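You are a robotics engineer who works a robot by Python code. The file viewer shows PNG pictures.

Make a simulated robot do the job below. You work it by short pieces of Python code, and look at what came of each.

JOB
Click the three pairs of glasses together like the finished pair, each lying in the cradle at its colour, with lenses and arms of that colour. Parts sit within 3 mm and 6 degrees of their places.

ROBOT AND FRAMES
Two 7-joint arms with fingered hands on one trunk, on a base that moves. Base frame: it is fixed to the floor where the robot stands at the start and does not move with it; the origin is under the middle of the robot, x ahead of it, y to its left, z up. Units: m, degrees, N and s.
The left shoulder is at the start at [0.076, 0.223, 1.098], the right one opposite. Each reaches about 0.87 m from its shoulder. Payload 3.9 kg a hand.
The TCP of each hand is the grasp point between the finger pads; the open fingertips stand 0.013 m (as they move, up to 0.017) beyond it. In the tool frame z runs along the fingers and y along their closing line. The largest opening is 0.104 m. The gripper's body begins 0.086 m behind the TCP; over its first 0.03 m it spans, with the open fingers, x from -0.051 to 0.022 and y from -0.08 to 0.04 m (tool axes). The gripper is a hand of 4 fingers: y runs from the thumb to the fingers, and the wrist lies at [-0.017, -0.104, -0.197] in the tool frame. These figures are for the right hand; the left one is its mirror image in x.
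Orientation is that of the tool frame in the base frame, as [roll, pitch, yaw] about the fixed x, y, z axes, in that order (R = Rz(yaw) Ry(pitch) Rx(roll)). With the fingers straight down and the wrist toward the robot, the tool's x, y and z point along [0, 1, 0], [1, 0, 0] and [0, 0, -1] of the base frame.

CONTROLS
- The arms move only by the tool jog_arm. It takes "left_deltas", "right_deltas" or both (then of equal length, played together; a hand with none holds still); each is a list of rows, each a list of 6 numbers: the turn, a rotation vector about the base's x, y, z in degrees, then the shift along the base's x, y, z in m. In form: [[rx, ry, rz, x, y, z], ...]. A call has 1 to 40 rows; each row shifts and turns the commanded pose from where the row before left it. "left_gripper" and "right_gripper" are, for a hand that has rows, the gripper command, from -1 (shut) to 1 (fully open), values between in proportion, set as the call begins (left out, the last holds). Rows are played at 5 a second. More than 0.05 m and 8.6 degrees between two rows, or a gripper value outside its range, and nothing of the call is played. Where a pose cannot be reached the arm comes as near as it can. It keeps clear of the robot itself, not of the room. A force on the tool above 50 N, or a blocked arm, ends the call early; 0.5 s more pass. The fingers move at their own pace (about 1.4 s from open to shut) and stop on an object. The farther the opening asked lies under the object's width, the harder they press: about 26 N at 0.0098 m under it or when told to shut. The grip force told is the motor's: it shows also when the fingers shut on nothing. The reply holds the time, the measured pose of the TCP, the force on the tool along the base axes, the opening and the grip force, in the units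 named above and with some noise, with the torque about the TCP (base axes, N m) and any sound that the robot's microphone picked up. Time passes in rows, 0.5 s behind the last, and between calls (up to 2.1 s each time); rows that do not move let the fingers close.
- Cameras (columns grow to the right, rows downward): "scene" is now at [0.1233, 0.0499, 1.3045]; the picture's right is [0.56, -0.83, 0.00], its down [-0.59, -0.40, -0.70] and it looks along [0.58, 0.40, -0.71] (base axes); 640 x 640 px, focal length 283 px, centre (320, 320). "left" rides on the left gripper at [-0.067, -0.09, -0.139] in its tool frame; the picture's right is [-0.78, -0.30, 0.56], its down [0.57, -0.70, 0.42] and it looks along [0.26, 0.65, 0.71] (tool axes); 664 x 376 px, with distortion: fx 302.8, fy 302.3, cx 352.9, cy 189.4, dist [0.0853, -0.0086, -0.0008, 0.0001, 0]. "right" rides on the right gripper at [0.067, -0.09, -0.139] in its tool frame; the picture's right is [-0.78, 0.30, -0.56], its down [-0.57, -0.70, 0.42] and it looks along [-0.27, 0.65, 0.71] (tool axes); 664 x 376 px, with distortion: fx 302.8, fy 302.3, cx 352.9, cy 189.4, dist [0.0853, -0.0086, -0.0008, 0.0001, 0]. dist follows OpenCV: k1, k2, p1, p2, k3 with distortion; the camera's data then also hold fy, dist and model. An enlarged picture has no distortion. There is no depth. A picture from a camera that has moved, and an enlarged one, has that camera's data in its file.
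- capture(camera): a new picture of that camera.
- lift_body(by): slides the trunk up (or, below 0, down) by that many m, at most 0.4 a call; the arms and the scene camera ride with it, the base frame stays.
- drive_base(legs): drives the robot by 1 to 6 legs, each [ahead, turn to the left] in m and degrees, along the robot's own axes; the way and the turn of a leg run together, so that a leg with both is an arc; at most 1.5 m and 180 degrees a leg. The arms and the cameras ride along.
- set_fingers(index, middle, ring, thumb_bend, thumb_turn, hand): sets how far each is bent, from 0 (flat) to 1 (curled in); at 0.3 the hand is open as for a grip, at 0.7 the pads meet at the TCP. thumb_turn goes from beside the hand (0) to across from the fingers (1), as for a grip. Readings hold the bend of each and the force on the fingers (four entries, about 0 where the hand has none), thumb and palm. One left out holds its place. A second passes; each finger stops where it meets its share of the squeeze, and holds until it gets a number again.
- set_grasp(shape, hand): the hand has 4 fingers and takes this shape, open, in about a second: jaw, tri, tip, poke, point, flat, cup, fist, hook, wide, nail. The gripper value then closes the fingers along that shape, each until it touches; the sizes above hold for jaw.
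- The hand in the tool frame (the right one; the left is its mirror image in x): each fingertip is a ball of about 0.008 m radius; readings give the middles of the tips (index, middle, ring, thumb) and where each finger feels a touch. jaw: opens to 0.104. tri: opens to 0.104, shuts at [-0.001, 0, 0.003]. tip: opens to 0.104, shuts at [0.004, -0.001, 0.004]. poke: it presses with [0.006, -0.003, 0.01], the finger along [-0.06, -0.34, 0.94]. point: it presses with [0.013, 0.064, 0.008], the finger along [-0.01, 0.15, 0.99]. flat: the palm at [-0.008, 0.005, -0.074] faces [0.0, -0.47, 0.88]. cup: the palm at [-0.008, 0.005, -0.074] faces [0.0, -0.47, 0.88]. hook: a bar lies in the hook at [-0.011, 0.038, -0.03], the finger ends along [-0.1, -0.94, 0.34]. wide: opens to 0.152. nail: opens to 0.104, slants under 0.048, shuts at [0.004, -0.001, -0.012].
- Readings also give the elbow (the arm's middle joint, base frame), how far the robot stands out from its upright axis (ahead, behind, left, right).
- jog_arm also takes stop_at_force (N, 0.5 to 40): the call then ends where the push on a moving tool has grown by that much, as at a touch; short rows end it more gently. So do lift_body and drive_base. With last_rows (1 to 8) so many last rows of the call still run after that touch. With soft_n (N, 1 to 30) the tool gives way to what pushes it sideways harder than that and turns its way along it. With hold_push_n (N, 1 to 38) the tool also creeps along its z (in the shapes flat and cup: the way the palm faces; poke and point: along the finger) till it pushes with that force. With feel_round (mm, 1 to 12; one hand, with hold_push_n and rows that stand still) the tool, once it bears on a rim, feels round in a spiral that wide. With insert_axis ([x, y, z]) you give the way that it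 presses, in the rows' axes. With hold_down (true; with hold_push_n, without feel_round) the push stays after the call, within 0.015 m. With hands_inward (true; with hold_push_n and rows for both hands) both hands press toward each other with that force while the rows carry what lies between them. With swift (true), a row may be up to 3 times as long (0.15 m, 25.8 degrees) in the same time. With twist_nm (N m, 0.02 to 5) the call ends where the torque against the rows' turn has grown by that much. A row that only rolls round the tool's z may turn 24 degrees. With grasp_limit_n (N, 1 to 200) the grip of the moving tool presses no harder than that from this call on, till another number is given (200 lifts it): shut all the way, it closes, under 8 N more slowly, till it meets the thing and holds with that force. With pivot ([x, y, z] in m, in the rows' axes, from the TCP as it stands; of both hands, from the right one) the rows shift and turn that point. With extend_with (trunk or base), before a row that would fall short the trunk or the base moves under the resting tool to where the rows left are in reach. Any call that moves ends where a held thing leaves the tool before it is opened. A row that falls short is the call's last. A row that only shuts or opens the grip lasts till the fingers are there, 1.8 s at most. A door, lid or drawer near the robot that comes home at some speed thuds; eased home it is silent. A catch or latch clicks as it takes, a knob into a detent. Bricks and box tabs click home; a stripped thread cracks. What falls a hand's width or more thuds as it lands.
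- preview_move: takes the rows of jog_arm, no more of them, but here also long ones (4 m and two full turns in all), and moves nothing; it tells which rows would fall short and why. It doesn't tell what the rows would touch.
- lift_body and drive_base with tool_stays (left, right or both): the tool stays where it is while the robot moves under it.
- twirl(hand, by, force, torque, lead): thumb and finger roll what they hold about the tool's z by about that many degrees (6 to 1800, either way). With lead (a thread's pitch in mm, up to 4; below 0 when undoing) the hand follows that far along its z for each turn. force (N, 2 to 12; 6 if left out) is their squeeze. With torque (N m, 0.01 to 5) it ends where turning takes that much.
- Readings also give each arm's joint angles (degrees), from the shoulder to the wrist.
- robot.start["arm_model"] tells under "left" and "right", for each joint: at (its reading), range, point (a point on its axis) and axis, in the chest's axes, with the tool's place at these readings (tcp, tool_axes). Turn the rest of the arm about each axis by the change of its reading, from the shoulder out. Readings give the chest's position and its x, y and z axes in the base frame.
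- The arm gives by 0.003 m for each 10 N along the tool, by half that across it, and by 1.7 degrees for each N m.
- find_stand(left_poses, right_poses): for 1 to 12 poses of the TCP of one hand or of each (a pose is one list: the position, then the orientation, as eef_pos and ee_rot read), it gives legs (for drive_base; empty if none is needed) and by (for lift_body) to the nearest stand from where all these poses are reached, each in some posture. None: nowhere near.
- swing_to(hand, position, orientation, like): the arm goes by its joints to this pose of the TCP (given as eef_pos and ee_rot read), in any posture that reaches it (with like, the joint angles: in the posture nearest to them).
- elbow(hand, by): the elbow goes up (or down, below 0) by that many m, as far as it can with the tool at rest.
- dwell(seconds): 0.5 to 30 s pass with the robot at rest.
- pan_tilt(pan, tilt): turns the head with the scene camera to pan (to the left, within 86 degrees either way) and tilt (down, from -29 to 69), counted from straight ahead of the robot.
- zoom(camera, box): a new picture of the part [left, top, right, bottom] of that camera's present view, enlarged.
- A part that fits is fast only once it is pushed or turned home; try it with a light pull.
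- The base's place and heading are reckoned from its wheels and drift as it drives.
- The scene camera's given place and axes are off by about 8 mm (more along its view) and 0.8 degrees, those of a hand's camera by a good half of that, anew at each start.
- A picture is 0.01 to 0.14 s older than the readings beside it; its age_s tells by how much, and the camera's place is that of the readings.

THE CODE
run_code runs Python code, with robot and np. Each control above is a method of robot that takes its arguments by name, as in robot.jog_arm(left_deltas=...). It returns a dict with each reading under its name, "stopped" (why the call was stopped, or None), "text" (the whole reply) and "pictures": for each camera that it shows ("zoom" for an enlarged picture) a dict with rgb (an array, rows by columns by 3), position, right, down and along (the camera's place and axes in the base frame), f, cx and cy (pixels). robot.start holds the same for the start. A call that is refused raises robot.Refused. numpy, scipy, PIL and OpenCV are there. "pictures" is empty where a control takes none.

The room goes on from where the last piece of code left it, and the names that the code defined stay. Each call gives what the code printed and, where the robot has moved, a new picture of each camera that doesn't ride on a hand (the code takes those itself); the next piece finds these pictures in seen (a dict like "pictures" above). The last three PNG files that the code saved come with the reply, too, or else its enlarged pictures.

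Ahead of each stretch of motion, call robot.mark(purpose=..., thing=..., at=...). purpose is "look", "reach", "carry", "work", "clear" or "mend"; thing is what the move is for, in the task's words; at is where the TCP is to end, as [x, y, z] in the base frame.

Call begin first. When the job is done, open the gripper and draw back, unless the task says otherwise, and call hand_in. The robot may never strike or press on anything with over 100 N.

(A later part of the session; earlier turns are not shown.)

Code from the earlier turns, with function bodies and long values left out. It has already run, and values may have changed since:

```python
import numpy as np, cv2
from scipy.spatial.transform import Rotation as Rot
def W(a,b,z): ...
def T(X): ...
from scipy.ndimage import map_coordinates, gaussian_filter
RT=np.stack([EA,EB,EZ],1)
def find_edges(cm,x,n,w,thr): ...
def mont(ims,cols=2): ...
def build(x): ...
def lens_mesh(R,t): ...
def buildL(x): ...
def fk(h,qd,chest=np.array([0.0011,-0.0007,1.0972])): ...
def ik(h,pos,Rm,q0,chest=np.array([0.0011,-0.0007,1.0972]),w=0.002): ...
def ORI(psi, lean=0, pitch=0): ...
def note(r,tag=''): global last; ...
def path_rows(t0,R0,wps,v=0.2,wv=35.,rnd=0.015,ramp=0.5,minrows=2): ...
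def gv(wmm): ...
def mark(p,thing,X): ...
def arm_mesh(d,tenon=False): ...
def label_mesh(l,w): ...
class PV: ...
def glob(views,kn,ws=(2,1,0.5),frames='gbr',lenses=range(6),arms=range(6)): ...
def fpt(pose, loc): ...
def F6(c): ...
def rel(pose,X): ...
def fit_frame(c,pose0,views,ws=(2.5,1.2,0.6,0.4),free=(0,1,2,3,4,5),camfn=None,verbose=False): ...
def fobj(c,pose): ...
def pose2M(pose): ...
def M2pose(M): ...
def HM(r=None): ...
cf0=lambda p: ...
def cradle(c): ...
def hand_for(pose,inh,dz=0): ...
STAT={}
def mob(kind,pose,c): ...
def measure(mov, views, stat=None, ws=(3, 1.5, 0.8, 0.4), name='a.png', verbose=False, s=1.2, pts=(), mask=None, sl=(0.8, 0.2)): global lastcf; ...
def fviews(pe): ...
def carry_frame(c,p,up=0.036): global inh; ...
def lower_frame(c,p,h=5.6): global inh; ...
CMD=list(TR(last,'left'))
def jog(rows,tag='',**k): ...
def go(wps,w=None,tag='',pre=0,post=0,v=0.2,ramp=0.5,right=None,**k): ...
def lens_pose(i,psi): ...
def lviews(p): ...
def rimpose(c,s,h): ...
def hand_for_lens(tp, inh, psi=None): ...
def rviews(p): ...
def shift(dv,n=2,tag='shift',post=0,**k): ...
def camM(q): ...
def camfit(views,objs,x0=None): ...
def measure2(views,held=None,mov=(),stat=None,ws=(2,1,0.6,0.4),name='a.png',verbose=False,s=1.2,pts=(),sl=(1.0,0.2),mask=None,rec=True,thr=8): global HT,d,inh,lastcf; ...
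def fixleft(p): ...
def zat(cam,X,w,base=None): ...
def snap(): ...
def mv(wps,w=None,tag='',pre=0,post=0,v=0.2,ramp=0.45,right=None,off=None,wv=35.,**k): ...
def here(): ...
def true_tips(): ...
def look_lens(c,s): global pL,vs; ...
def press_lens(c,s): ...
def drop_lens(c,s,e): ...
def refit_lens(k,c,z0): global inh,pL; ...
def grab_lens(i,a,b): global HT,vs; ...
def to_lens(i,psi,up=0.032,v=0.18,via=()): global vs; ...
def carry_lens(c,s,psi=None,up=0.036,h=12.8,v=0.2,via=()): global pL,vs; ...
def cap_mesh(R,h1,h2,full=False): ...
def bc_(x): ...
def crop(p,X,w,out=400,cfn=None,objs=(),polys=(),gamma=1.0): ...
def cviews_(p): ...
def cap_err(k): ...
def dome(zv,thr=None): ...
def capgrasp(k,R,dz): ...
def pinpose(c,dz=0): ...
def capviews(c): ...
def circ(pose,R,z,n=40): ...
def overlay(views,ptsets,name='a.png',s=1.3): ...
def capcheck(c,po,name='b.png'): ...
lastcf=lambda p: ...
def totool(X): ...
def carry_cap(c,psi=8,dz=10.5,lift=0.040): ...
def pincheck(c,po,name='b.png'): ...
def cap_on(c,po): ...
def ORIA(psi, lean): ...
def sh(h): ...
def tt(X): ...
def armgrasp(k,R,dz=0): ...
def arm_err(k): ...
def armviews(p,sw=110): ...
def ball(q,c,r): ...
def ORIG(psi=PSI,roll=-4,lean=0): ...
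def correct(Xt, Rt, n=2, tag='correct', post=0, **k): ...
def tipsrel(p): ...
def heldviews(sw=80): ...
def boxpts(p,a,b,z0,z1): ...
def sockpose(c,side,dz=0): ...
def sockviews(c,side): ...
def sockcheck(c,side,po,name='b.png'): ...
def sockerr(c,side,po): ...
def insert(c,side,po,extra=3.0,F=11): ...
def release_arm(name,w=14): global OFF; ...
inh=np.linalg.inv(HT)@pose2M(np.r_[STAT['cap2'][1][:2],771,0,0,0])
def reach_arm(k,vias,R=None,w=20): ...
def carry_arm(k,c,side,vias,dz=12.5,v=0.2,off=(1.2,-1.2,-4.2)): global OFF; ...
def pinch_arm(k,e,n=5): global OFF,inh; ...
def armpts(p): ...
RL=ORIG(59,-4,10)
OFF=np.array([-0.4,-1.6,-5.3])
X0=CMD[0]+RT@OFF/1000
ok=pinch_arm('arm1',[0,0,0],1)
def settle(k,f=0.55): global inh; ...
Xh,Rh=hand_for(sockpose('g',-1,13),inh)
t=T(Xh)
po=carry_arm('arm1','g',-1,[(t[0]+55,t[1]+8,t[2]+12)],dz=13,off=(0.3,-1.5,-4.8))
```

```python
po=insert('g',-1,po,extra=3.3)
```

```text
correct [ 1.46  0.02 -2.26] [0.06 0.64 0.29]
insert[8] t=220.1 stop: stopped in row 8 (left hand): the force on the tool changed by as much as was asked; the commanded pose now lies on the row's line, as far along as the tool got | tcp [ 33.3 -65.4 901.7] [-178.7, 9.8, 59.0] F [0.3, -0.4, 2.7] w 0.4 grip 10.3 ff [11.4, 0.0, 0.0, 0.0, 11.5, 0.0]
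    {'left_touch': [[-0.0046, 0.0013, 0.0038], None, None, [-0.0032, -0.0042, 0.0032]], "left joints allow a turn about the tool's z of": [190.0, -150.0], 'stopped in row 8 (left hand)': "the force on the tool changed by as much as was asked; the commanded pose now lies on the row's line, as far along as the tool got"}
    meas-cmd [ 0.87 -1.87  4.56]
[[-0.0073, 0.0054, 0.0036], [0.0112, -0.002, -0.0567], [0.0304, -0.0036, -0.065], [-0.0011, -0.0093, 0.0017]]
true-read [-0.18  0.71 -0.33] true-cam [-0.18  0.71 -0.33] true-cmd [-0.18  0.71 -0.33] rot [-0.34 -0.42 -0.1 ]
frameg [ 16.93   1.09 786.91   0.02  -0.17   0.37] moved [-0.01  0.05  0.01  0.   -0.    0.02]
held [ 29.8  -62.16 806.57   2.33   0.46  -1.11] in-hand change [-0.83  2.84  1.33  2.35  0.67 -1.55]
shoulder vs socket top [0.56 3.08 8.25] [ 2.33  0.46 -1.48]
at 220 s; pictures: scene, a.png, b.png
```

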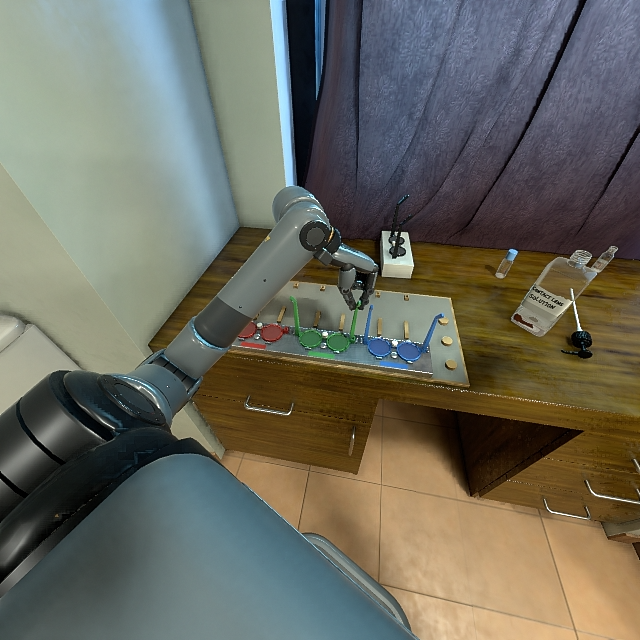

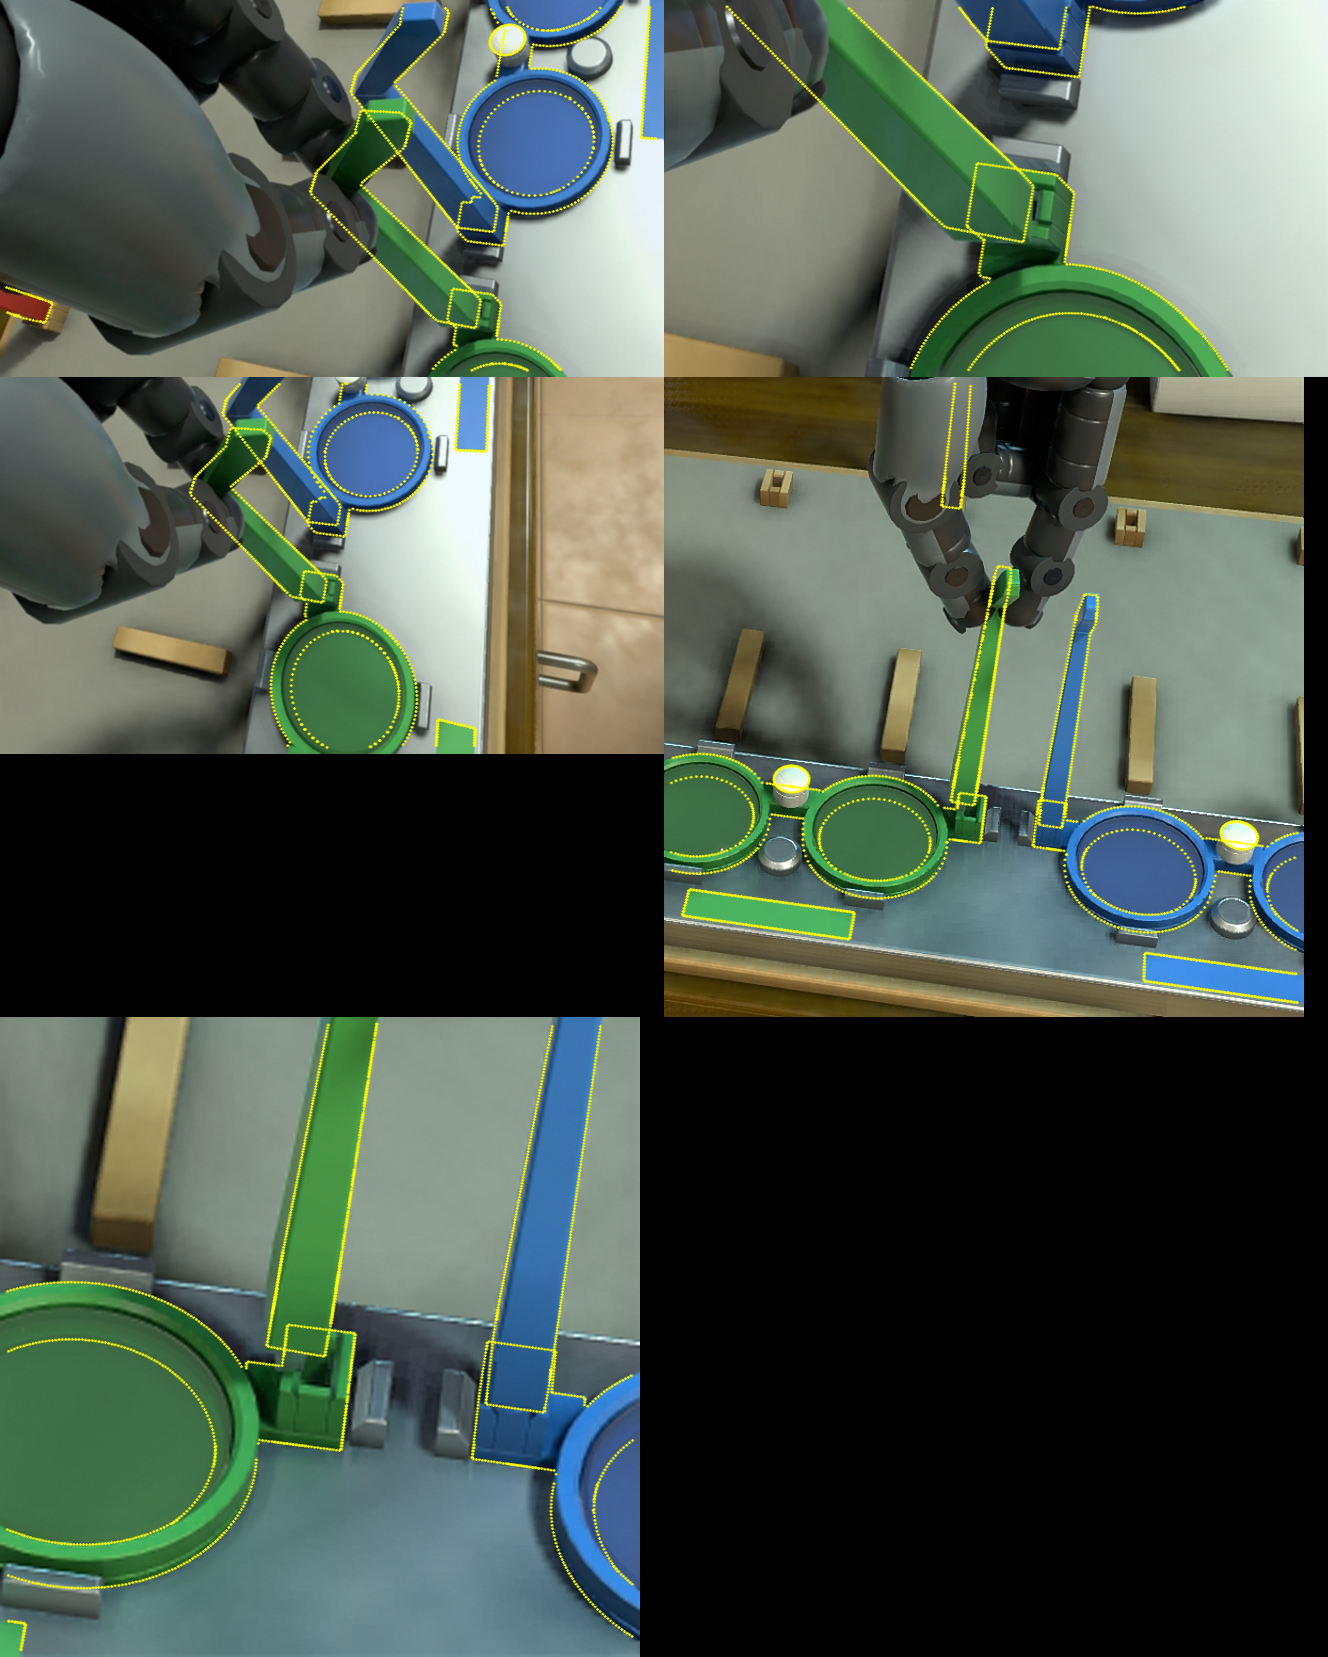

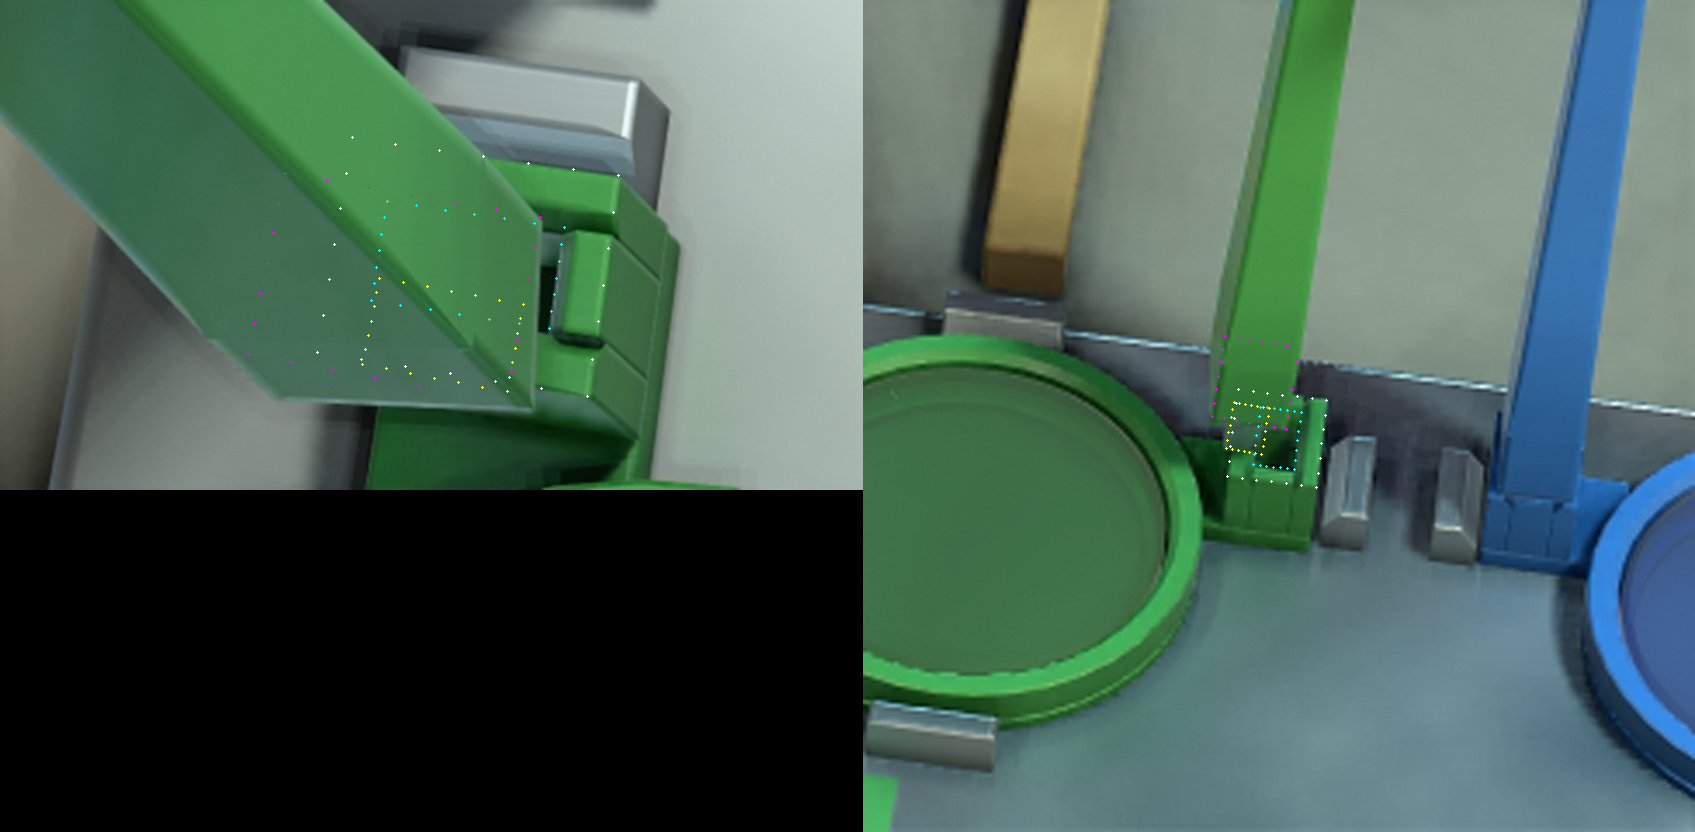

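```python
D=np.eye(4); D[:3,:3]=Rot.from_euler('z',6,degrees=True).as_matrix(); inh=inh@D
snap()
po=measure2(sockviews('g',-1),held=('arm',inh,'g',[1,1,1,2,2,5]),mov=[('frameg',[0.5,0.5,0.1,0.05,0.05,0.5])],ws=(4,3,1.5,1,0.6),s=1.0)
sockerr('g',-1,po); sockcheck('g',-1,po); print(tipsrel(po)); print(last['text'][:900])
```

```text
true-read [-0.26  0.71 -0.38] true-cam [-0.26  0.71 -0.38] true-cmd [-0.26  0.71 -0.38] rot [-0.35 -0.46 -0.1 ]
frameg [ 16.92   1.08 786.92   0.03  -0.16   0.37] moved [-0.01 -0.    0.01  0.    0.   -0.  ]
held [ 29.74 -62.16 806.51   2.34   0.41  -1.26] in-hand change [-0.04  0.02 -0.01  0.02 -0.01 -6.15]
tenon end vs socket mouth [0.47 3.4  0.4 ] tilt,yaw [ 2.34  0.41 -1.63]
[array([-0.5, -7.6, 92.8]), array([-3.8,  8.1, 93.2])]
time: 220.1
left_eef_pos: [0.5195, 0.2338, 0.9017]
left_ee_rot: [-178.7, 9.8, 59.0]
left_wrist_force: [0.3, -0.4, 2.7]
left_ft_torque: [0.04, -0.01, 0.01]
left_gripper_width: 0.0004
left_grip_force: 10.3
left_shape: tip
left_bend: [0.7, 1.0, 1.0, 0.69, 1.0]
left_finger forces: [11.4, 0.0, 0.0, 0.0, 11.5, 0.0]
left_fingertips: [[-0.0073, 0.0054, 0.0036], [0.0112, -0.002, -0.0567], [0.0304, -0.0036, -0.065], [-0.0011, -0.0093, 0.0017]]
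left_touch: [[-0.0046, 0.0013, 0.0038], -, -, [-0.0032, -0.0042, 0.0032]]
left_joint angles: [16.5, 39.8, 1.6, 123.8, 61.5, -94.0, 6.8]
left_elbow: [0.1814, 0.4075, 0.8976]
right_eef_pos: [0.5636, -0.2005, 1.0672]
right_ee_rot: [-180.0, 0.0, 89.9]
right_wrist_force: [-0.3, 0.4, -0.7]
right_ft_torque: [-0.06, 0.02, -0.01]
right_gripper_width: 0.1036
right_grip_force: 0.1
right_shape: jaw
right_bend: [0.3, 0.3, 0.3, 0.3, 0.98]
right_finger forces: [0.1, 0.0, 0
at 220 s; pictures: a.png, b.png
```

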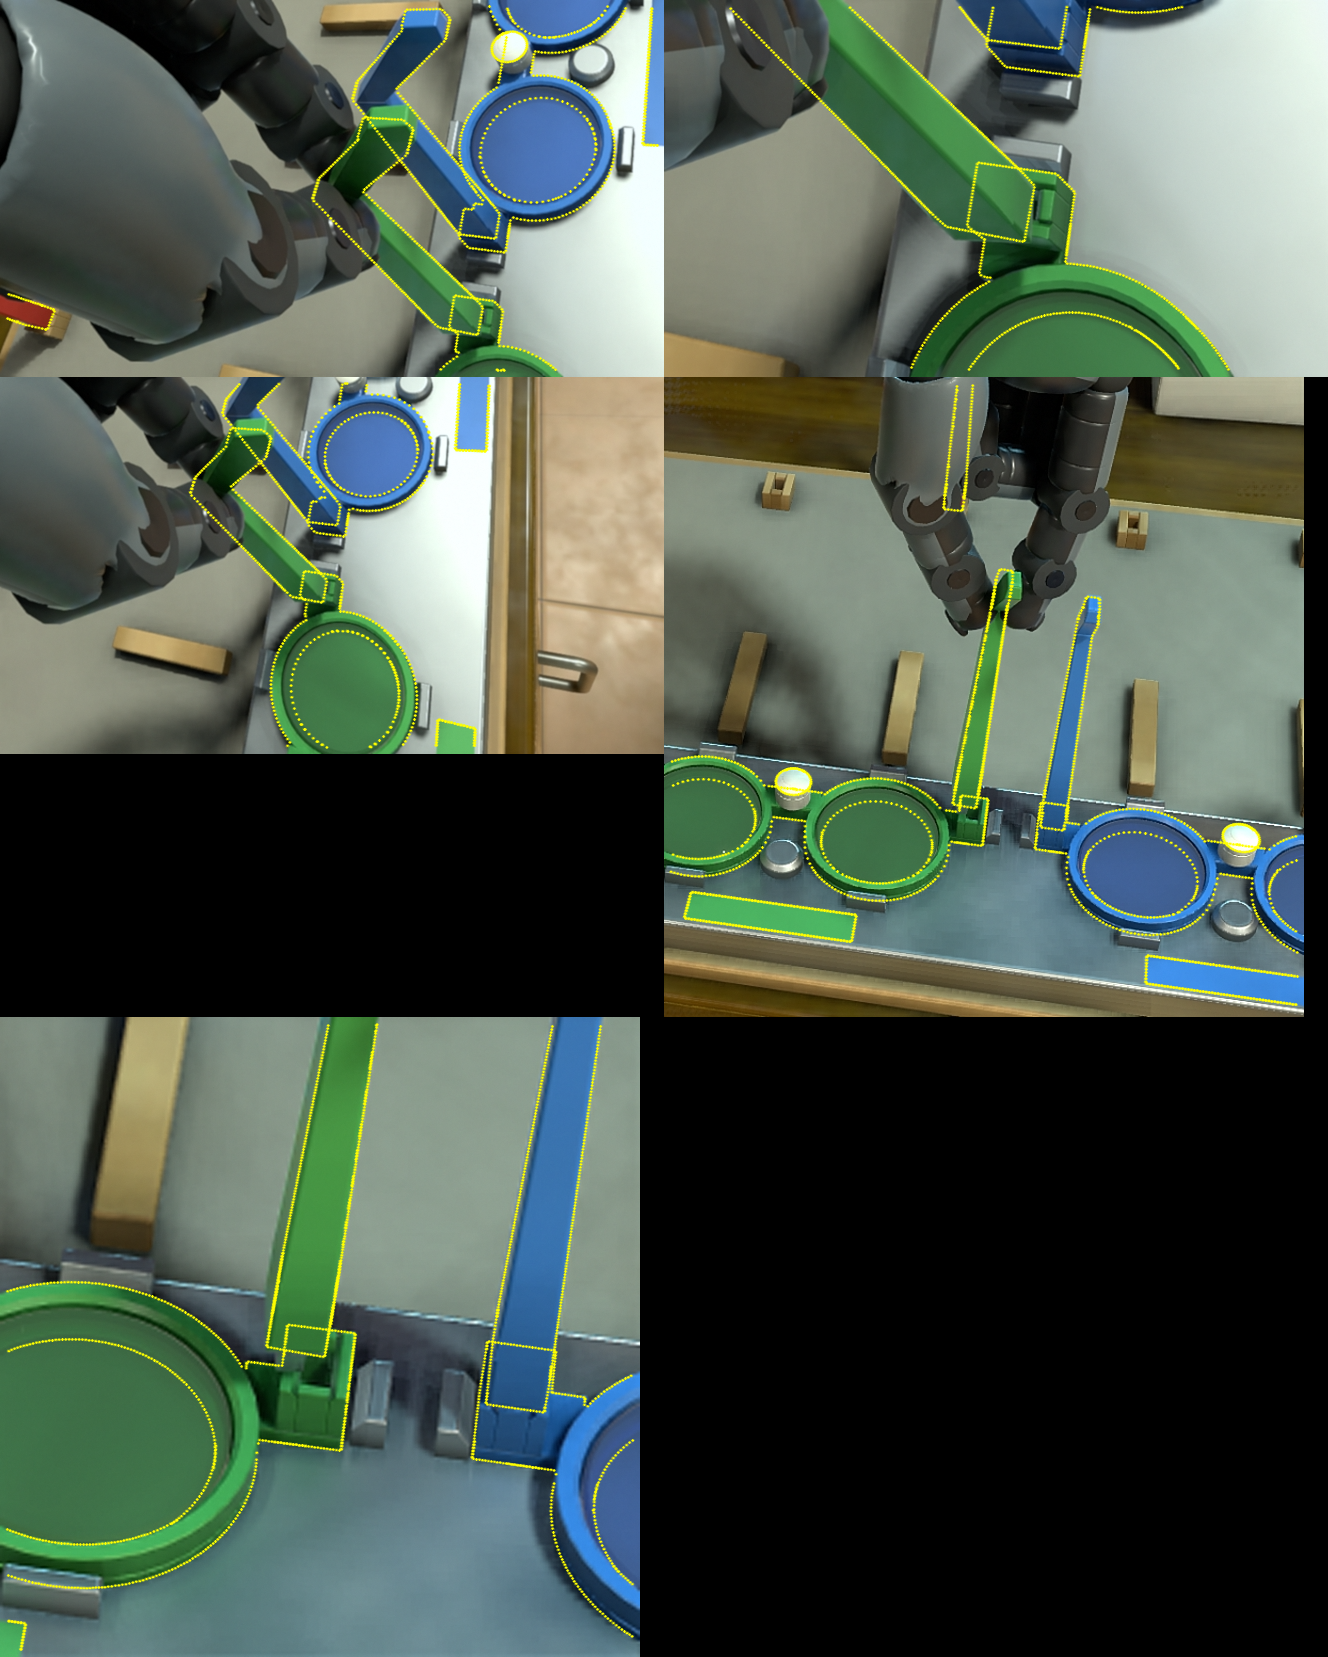

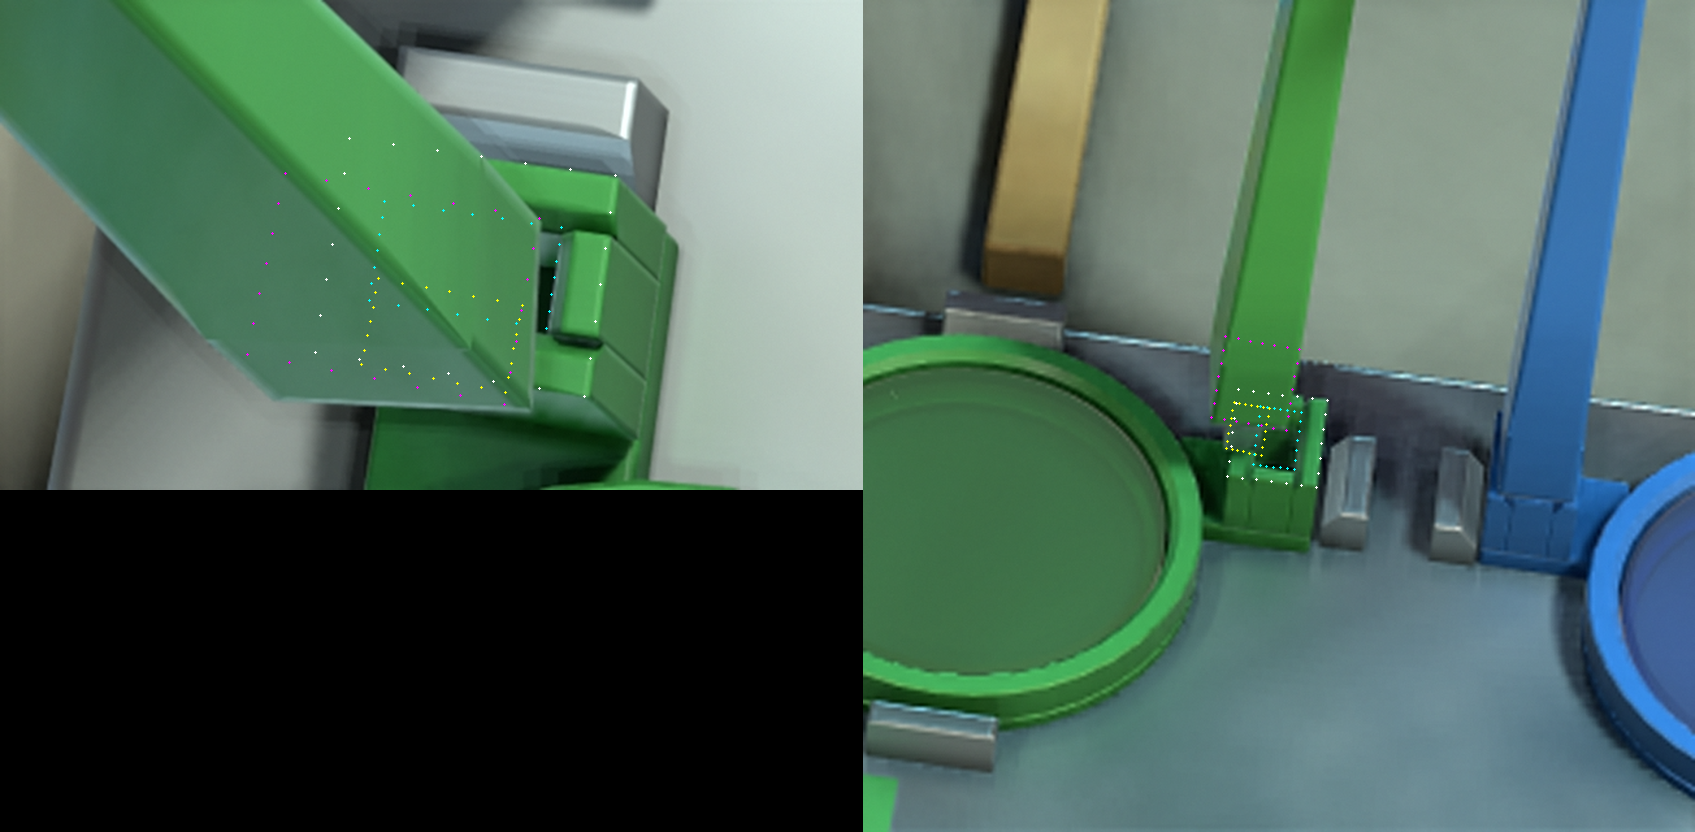

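```python
vs=sockviews('g',-1)
im=vs[4]['rgb']; print(im[200,280:375:5]); im=vs[1]['rgb']; print(im[150,170:360:10])
```

```text
[[ 92 128  93]
 [ 85 120  87]
 [ 73 116  72]
 [ 60 132  58]
 [ 68 146  66]
 [ 69 147  68]
 [ 70 147  67]
 [ 69 146  67]
 [ 70 148  69]
 [ 68 147  67]
 [ 71 149  69]
 [ 69 148  67]
 [ 70 149  68]
 [ 77 152  76]
 [140 157 143]
 [142 160 144]
 [142 160 145]
 [143 162 147]
 [142 160 145]]
[[138 140 123]
 [136 139 122]
 [135 138 121]
 [133 137 121]
 [ 49  92  60]
 [ 52  95  65]
 [ 52  98  69]
 [ 50  95  66]
 [ 50  93  62]
 [ 49  94  62]
 [ 42  91  52]
 [ 62 132  66]
 [ 70 141  74]
 [ 70 141  74]
 [ 71 142  76]
 [ 72 142  76]
 [ 77 142  80]
 [141 151 149]
 [141 151 147]]
at 220 s; pictures: 875_zoom.png, 876_zoom.png, 877_zoom.png
```

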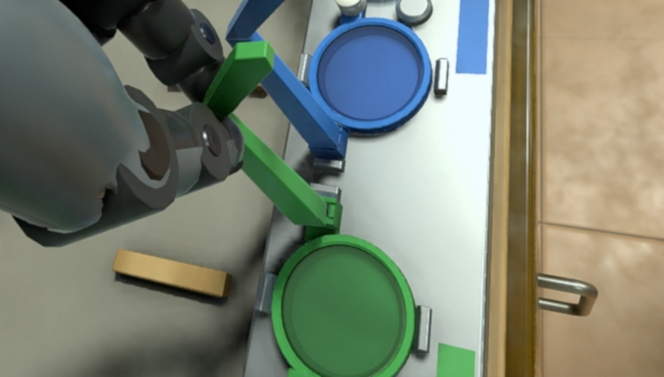

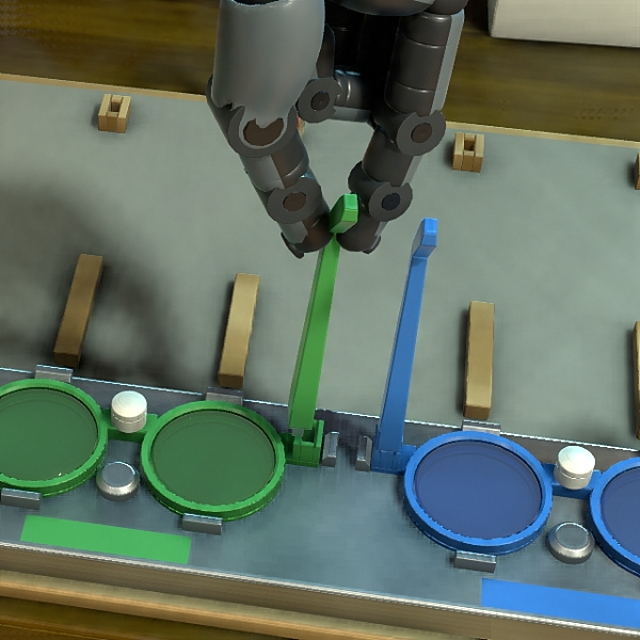

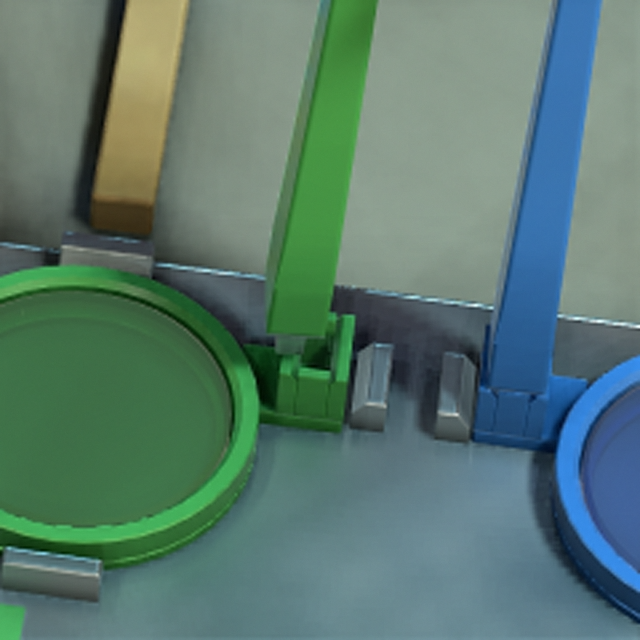

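```python
def colmap(p,col):
    key='_cm2'+col
    if key not in p:
        f=gaussian_filter(p['rgb'].astype(np.float32),(0.7,0.7,0)); R_,G_,B_=f[...,0],f[...,1],f[...,2]
        m={'r':R_-np.maximum(G_,B_),'g':G_-np.maximum(R_,B_),'b':B_-(R_+G_)/2,'w':f.mean(2)}[col]
        if col!='w':
            c={'r':60,'g':40,'b':65}[col]; m=np.where(m>c,c+0.12*(m-c),m)
        p[key]=m
    return p[key]
D=np.eye(4); D[:3,:3]=Rot.from_euler('z',7,degrees=True).as_matrix(); inh=inh@D
po=measure2(vs,held=('arm',inh,'g',[1,1,1,2,2,5]),mov=[('frameg',[0.5,0.5,0.1,0.05,0.05,0.5])],ws=(2,1.5,1,0.6),s=1.0,thr=6)
sockerr('g',-1,po); sockcheck('g',-1,po); print(tipsrel(po))
```

```text
true-read [0.25 0.42 0.59] true-cam [0.25 0.42 0.59] true-cmd [0.25 0.42 0.59] rot [ 0.01 -0.07 -0.04]
frameg [ 16.92   1.08 786.86   0.06  -0.17   0.33] moved [-0.   -0.   -0.06  0.03 -0.01 -0.04]
held [ 28.88 -61.25 807.02   2.67   0.45   7.74] in-hand change [-0.64  0.66 -0.54 -0.11  0.06  1.96]
tenon end vs socket mouth [-0.39  4.37  1.  ] tilt,yaw [2.67 0.45 7.42]
[array([-1.1, -8.3, 93.3]), array([-2. ,  7.8, 93.7])]
at 220 s; pictures: a.png, b.png
```

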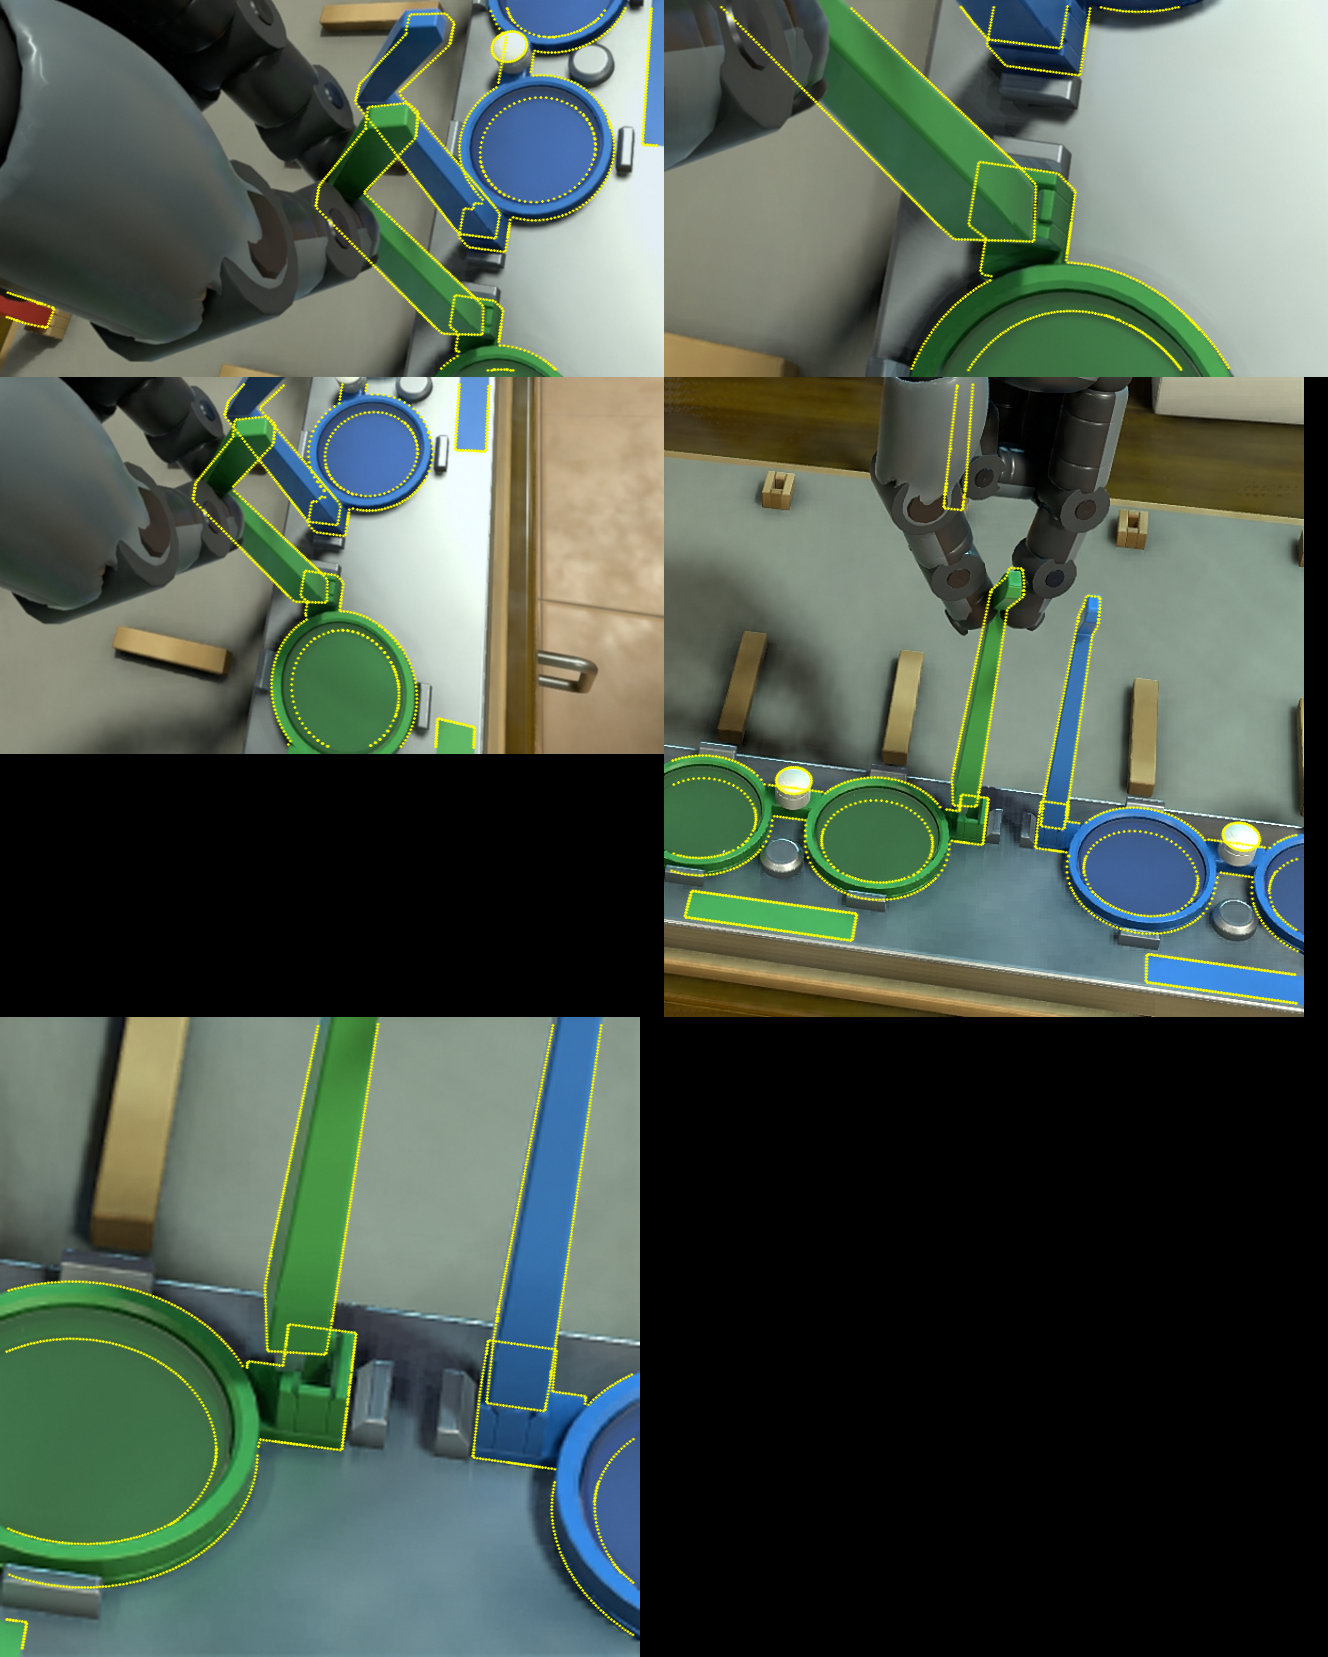

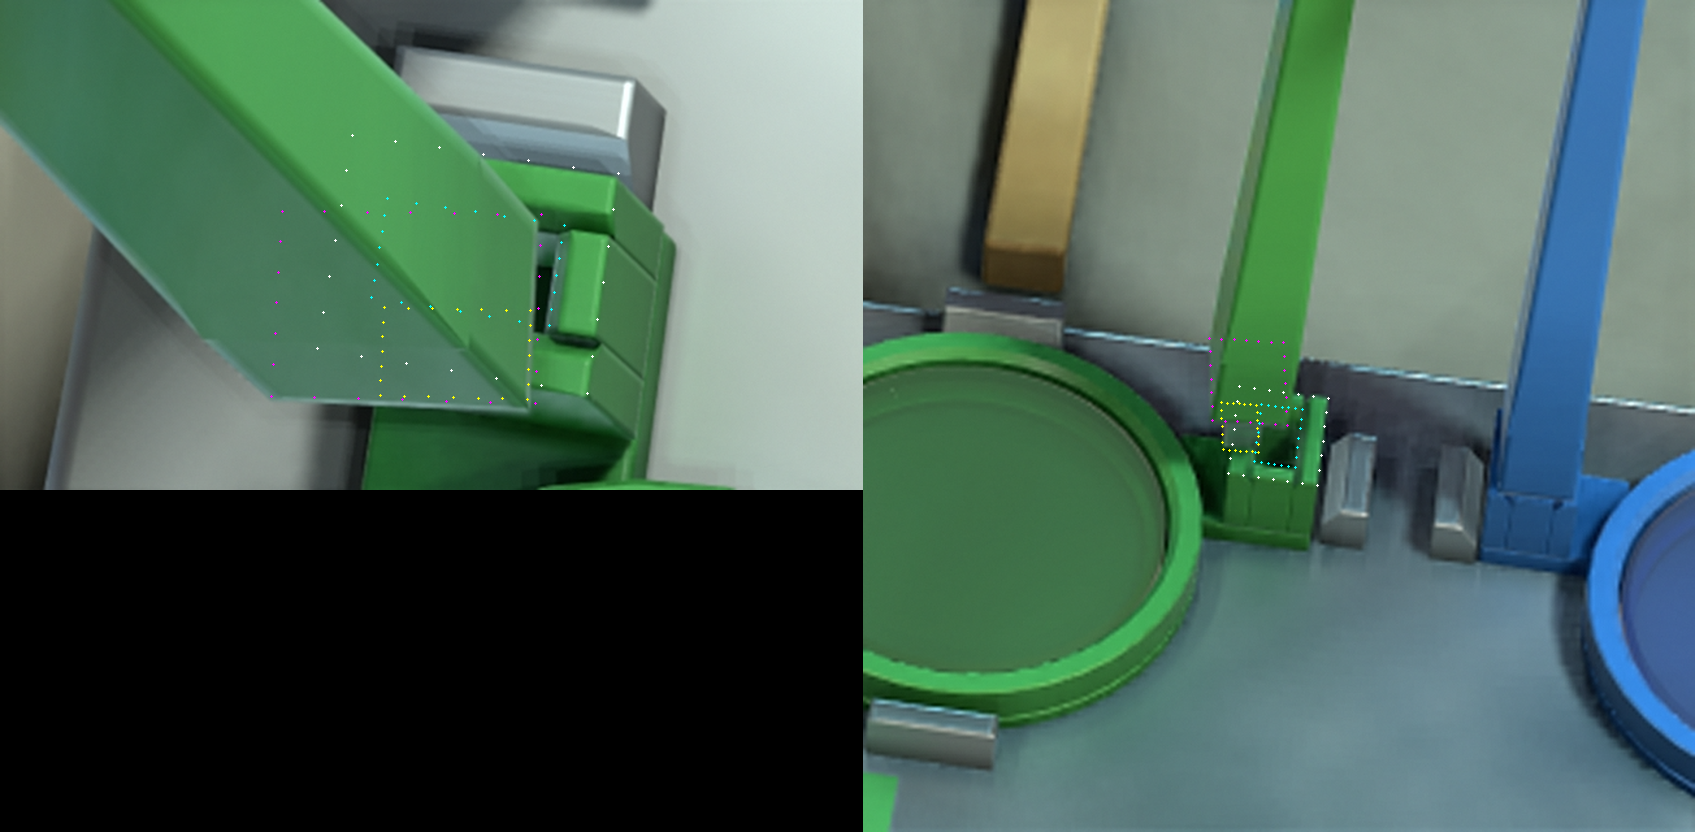

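```python
def clearance(Xt,Rt,nbkey,op=0):
    N=np.array(armpts(STAT[nbkey][1])); out=[]
    iy=last['left_fingertips'][0][1]*1000-8.6+op
    for c,rr,k in (((-16,15.5,-11.2),8.3,0.85),((-18.5,24,-34.5),9.0,0.6)):
        P=np.array([Xt+Rt@(np.array(c)+[s,iy*k+rr*np.cos(t),rr*np.sin(t)])/1000 for s in (0,3,6,10) for t in np.linspace(0,6.28,36)])
        out.append(1000*np.min(np.linalg.norm(P[:,None]-N[None],axis=2)))
    return np.round(out,1)
for dz in (11,0): print(dz,clearance(*hand_for(sockpose('g',-1,dz),inh),'bL'),clearance(*hand_for(sockpose('g',-1,dz),inh),'bL',5))
Xt,Rt=hand_for(sockpose('g',-1,11.3),inh)
dX=Xt-HT[:3,3]; dR=np.degrees(Rot.from_matrix(Rt@HT[:3,:3].T).as_rotvec()); print(np.round(RT.T@dX*1000,2),np.round(RT.T@dR,2))
up=np.array([0,0,0.0032]); rest=dX-np.array([0,0,dX[2]])+np.array([0,0,dX[2]+0.0008])-up
mark('mend','green arm',Xt)
r=jog([[0,0,0,*up]]+[[*map(float,dR/3),*map(float,rest/3)]]*3,'recentre'); print(r['left_fingertips']); snap()
def msock(c,side,sg=[1,1,1,2,2,4],ws=(3,2,1,0.6)):
    po=measure2(sockviews(c,side),held=('arm',inh,c,sg),mov=[('frame'+c,[0.5,0.5,0.1,0.05,0.05,0.5])],ws=ws,s=1.0,thr=6)
    sockerr(c,side,po); sockcheck(c,side,po); print(tipsrel(po)); return po
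po=msock('g',-1)
```

```text
11 [ 6.8 20.6] [ 5.6 21.4]
0 [ 2.7 13.8] [ 1.  14.5]
[-1.03 -0.15  2.64] [-2.64 -0.64 -7.4 ]
recentre[4] t=221.3 stop: None | tcp [ 32.8 -65.3 904.9] [179.1, 11.0, 51.2] F [0.6, -0.1, 0.3] w 0.3 grip 9.8 ff [10.5, 0.0, 0.0, 0.1, 10.5, 0.0]
    {'left_touch': [[-0.0048, 0.0013, 0.004], None, None, [-0.0028, -0.0039, 0.0037]], "left joints allow a turn about the tool's z of": [180.0, -160.0]}
    meas-cmd [ 0.53  0.27 -0.24]
[[-0.0066, 0.0046, 0.0046], [0.0112, -0.002, -0.0567], [0.0304, -0.0036, -0.065], [-0.0011, -0.0093, 0.0017]]
true-read [-1.42  0.26 -1.2 ] true-cam [-1.42  0.26 -1.2 ] true-cmd [-0.89  0.53 -1.43] rot [ 0.04  0.3  -0.11]
frameg [ 16.84   1.08 786.85   0.08  -0.18   0.37] moved [-0.08  0.   -0.    0.02 -0.01  0.04]
held [ 27.29 -65.06 808.87  -0.09   0.21  -0.91] in-hand change [-0.13  0.03  0.54 -0.12 -0.15 -1.17]
tenon end vs socket mouth [-1.9   0.19  2.87] tilt,yaw [-0.09  0.21 -1.28]
[array([-0.5, -7.6, 91.6]), array([-1.8,  7.5, 93.2])]
at 221 s; pictures: scene, a.png, b.png
```

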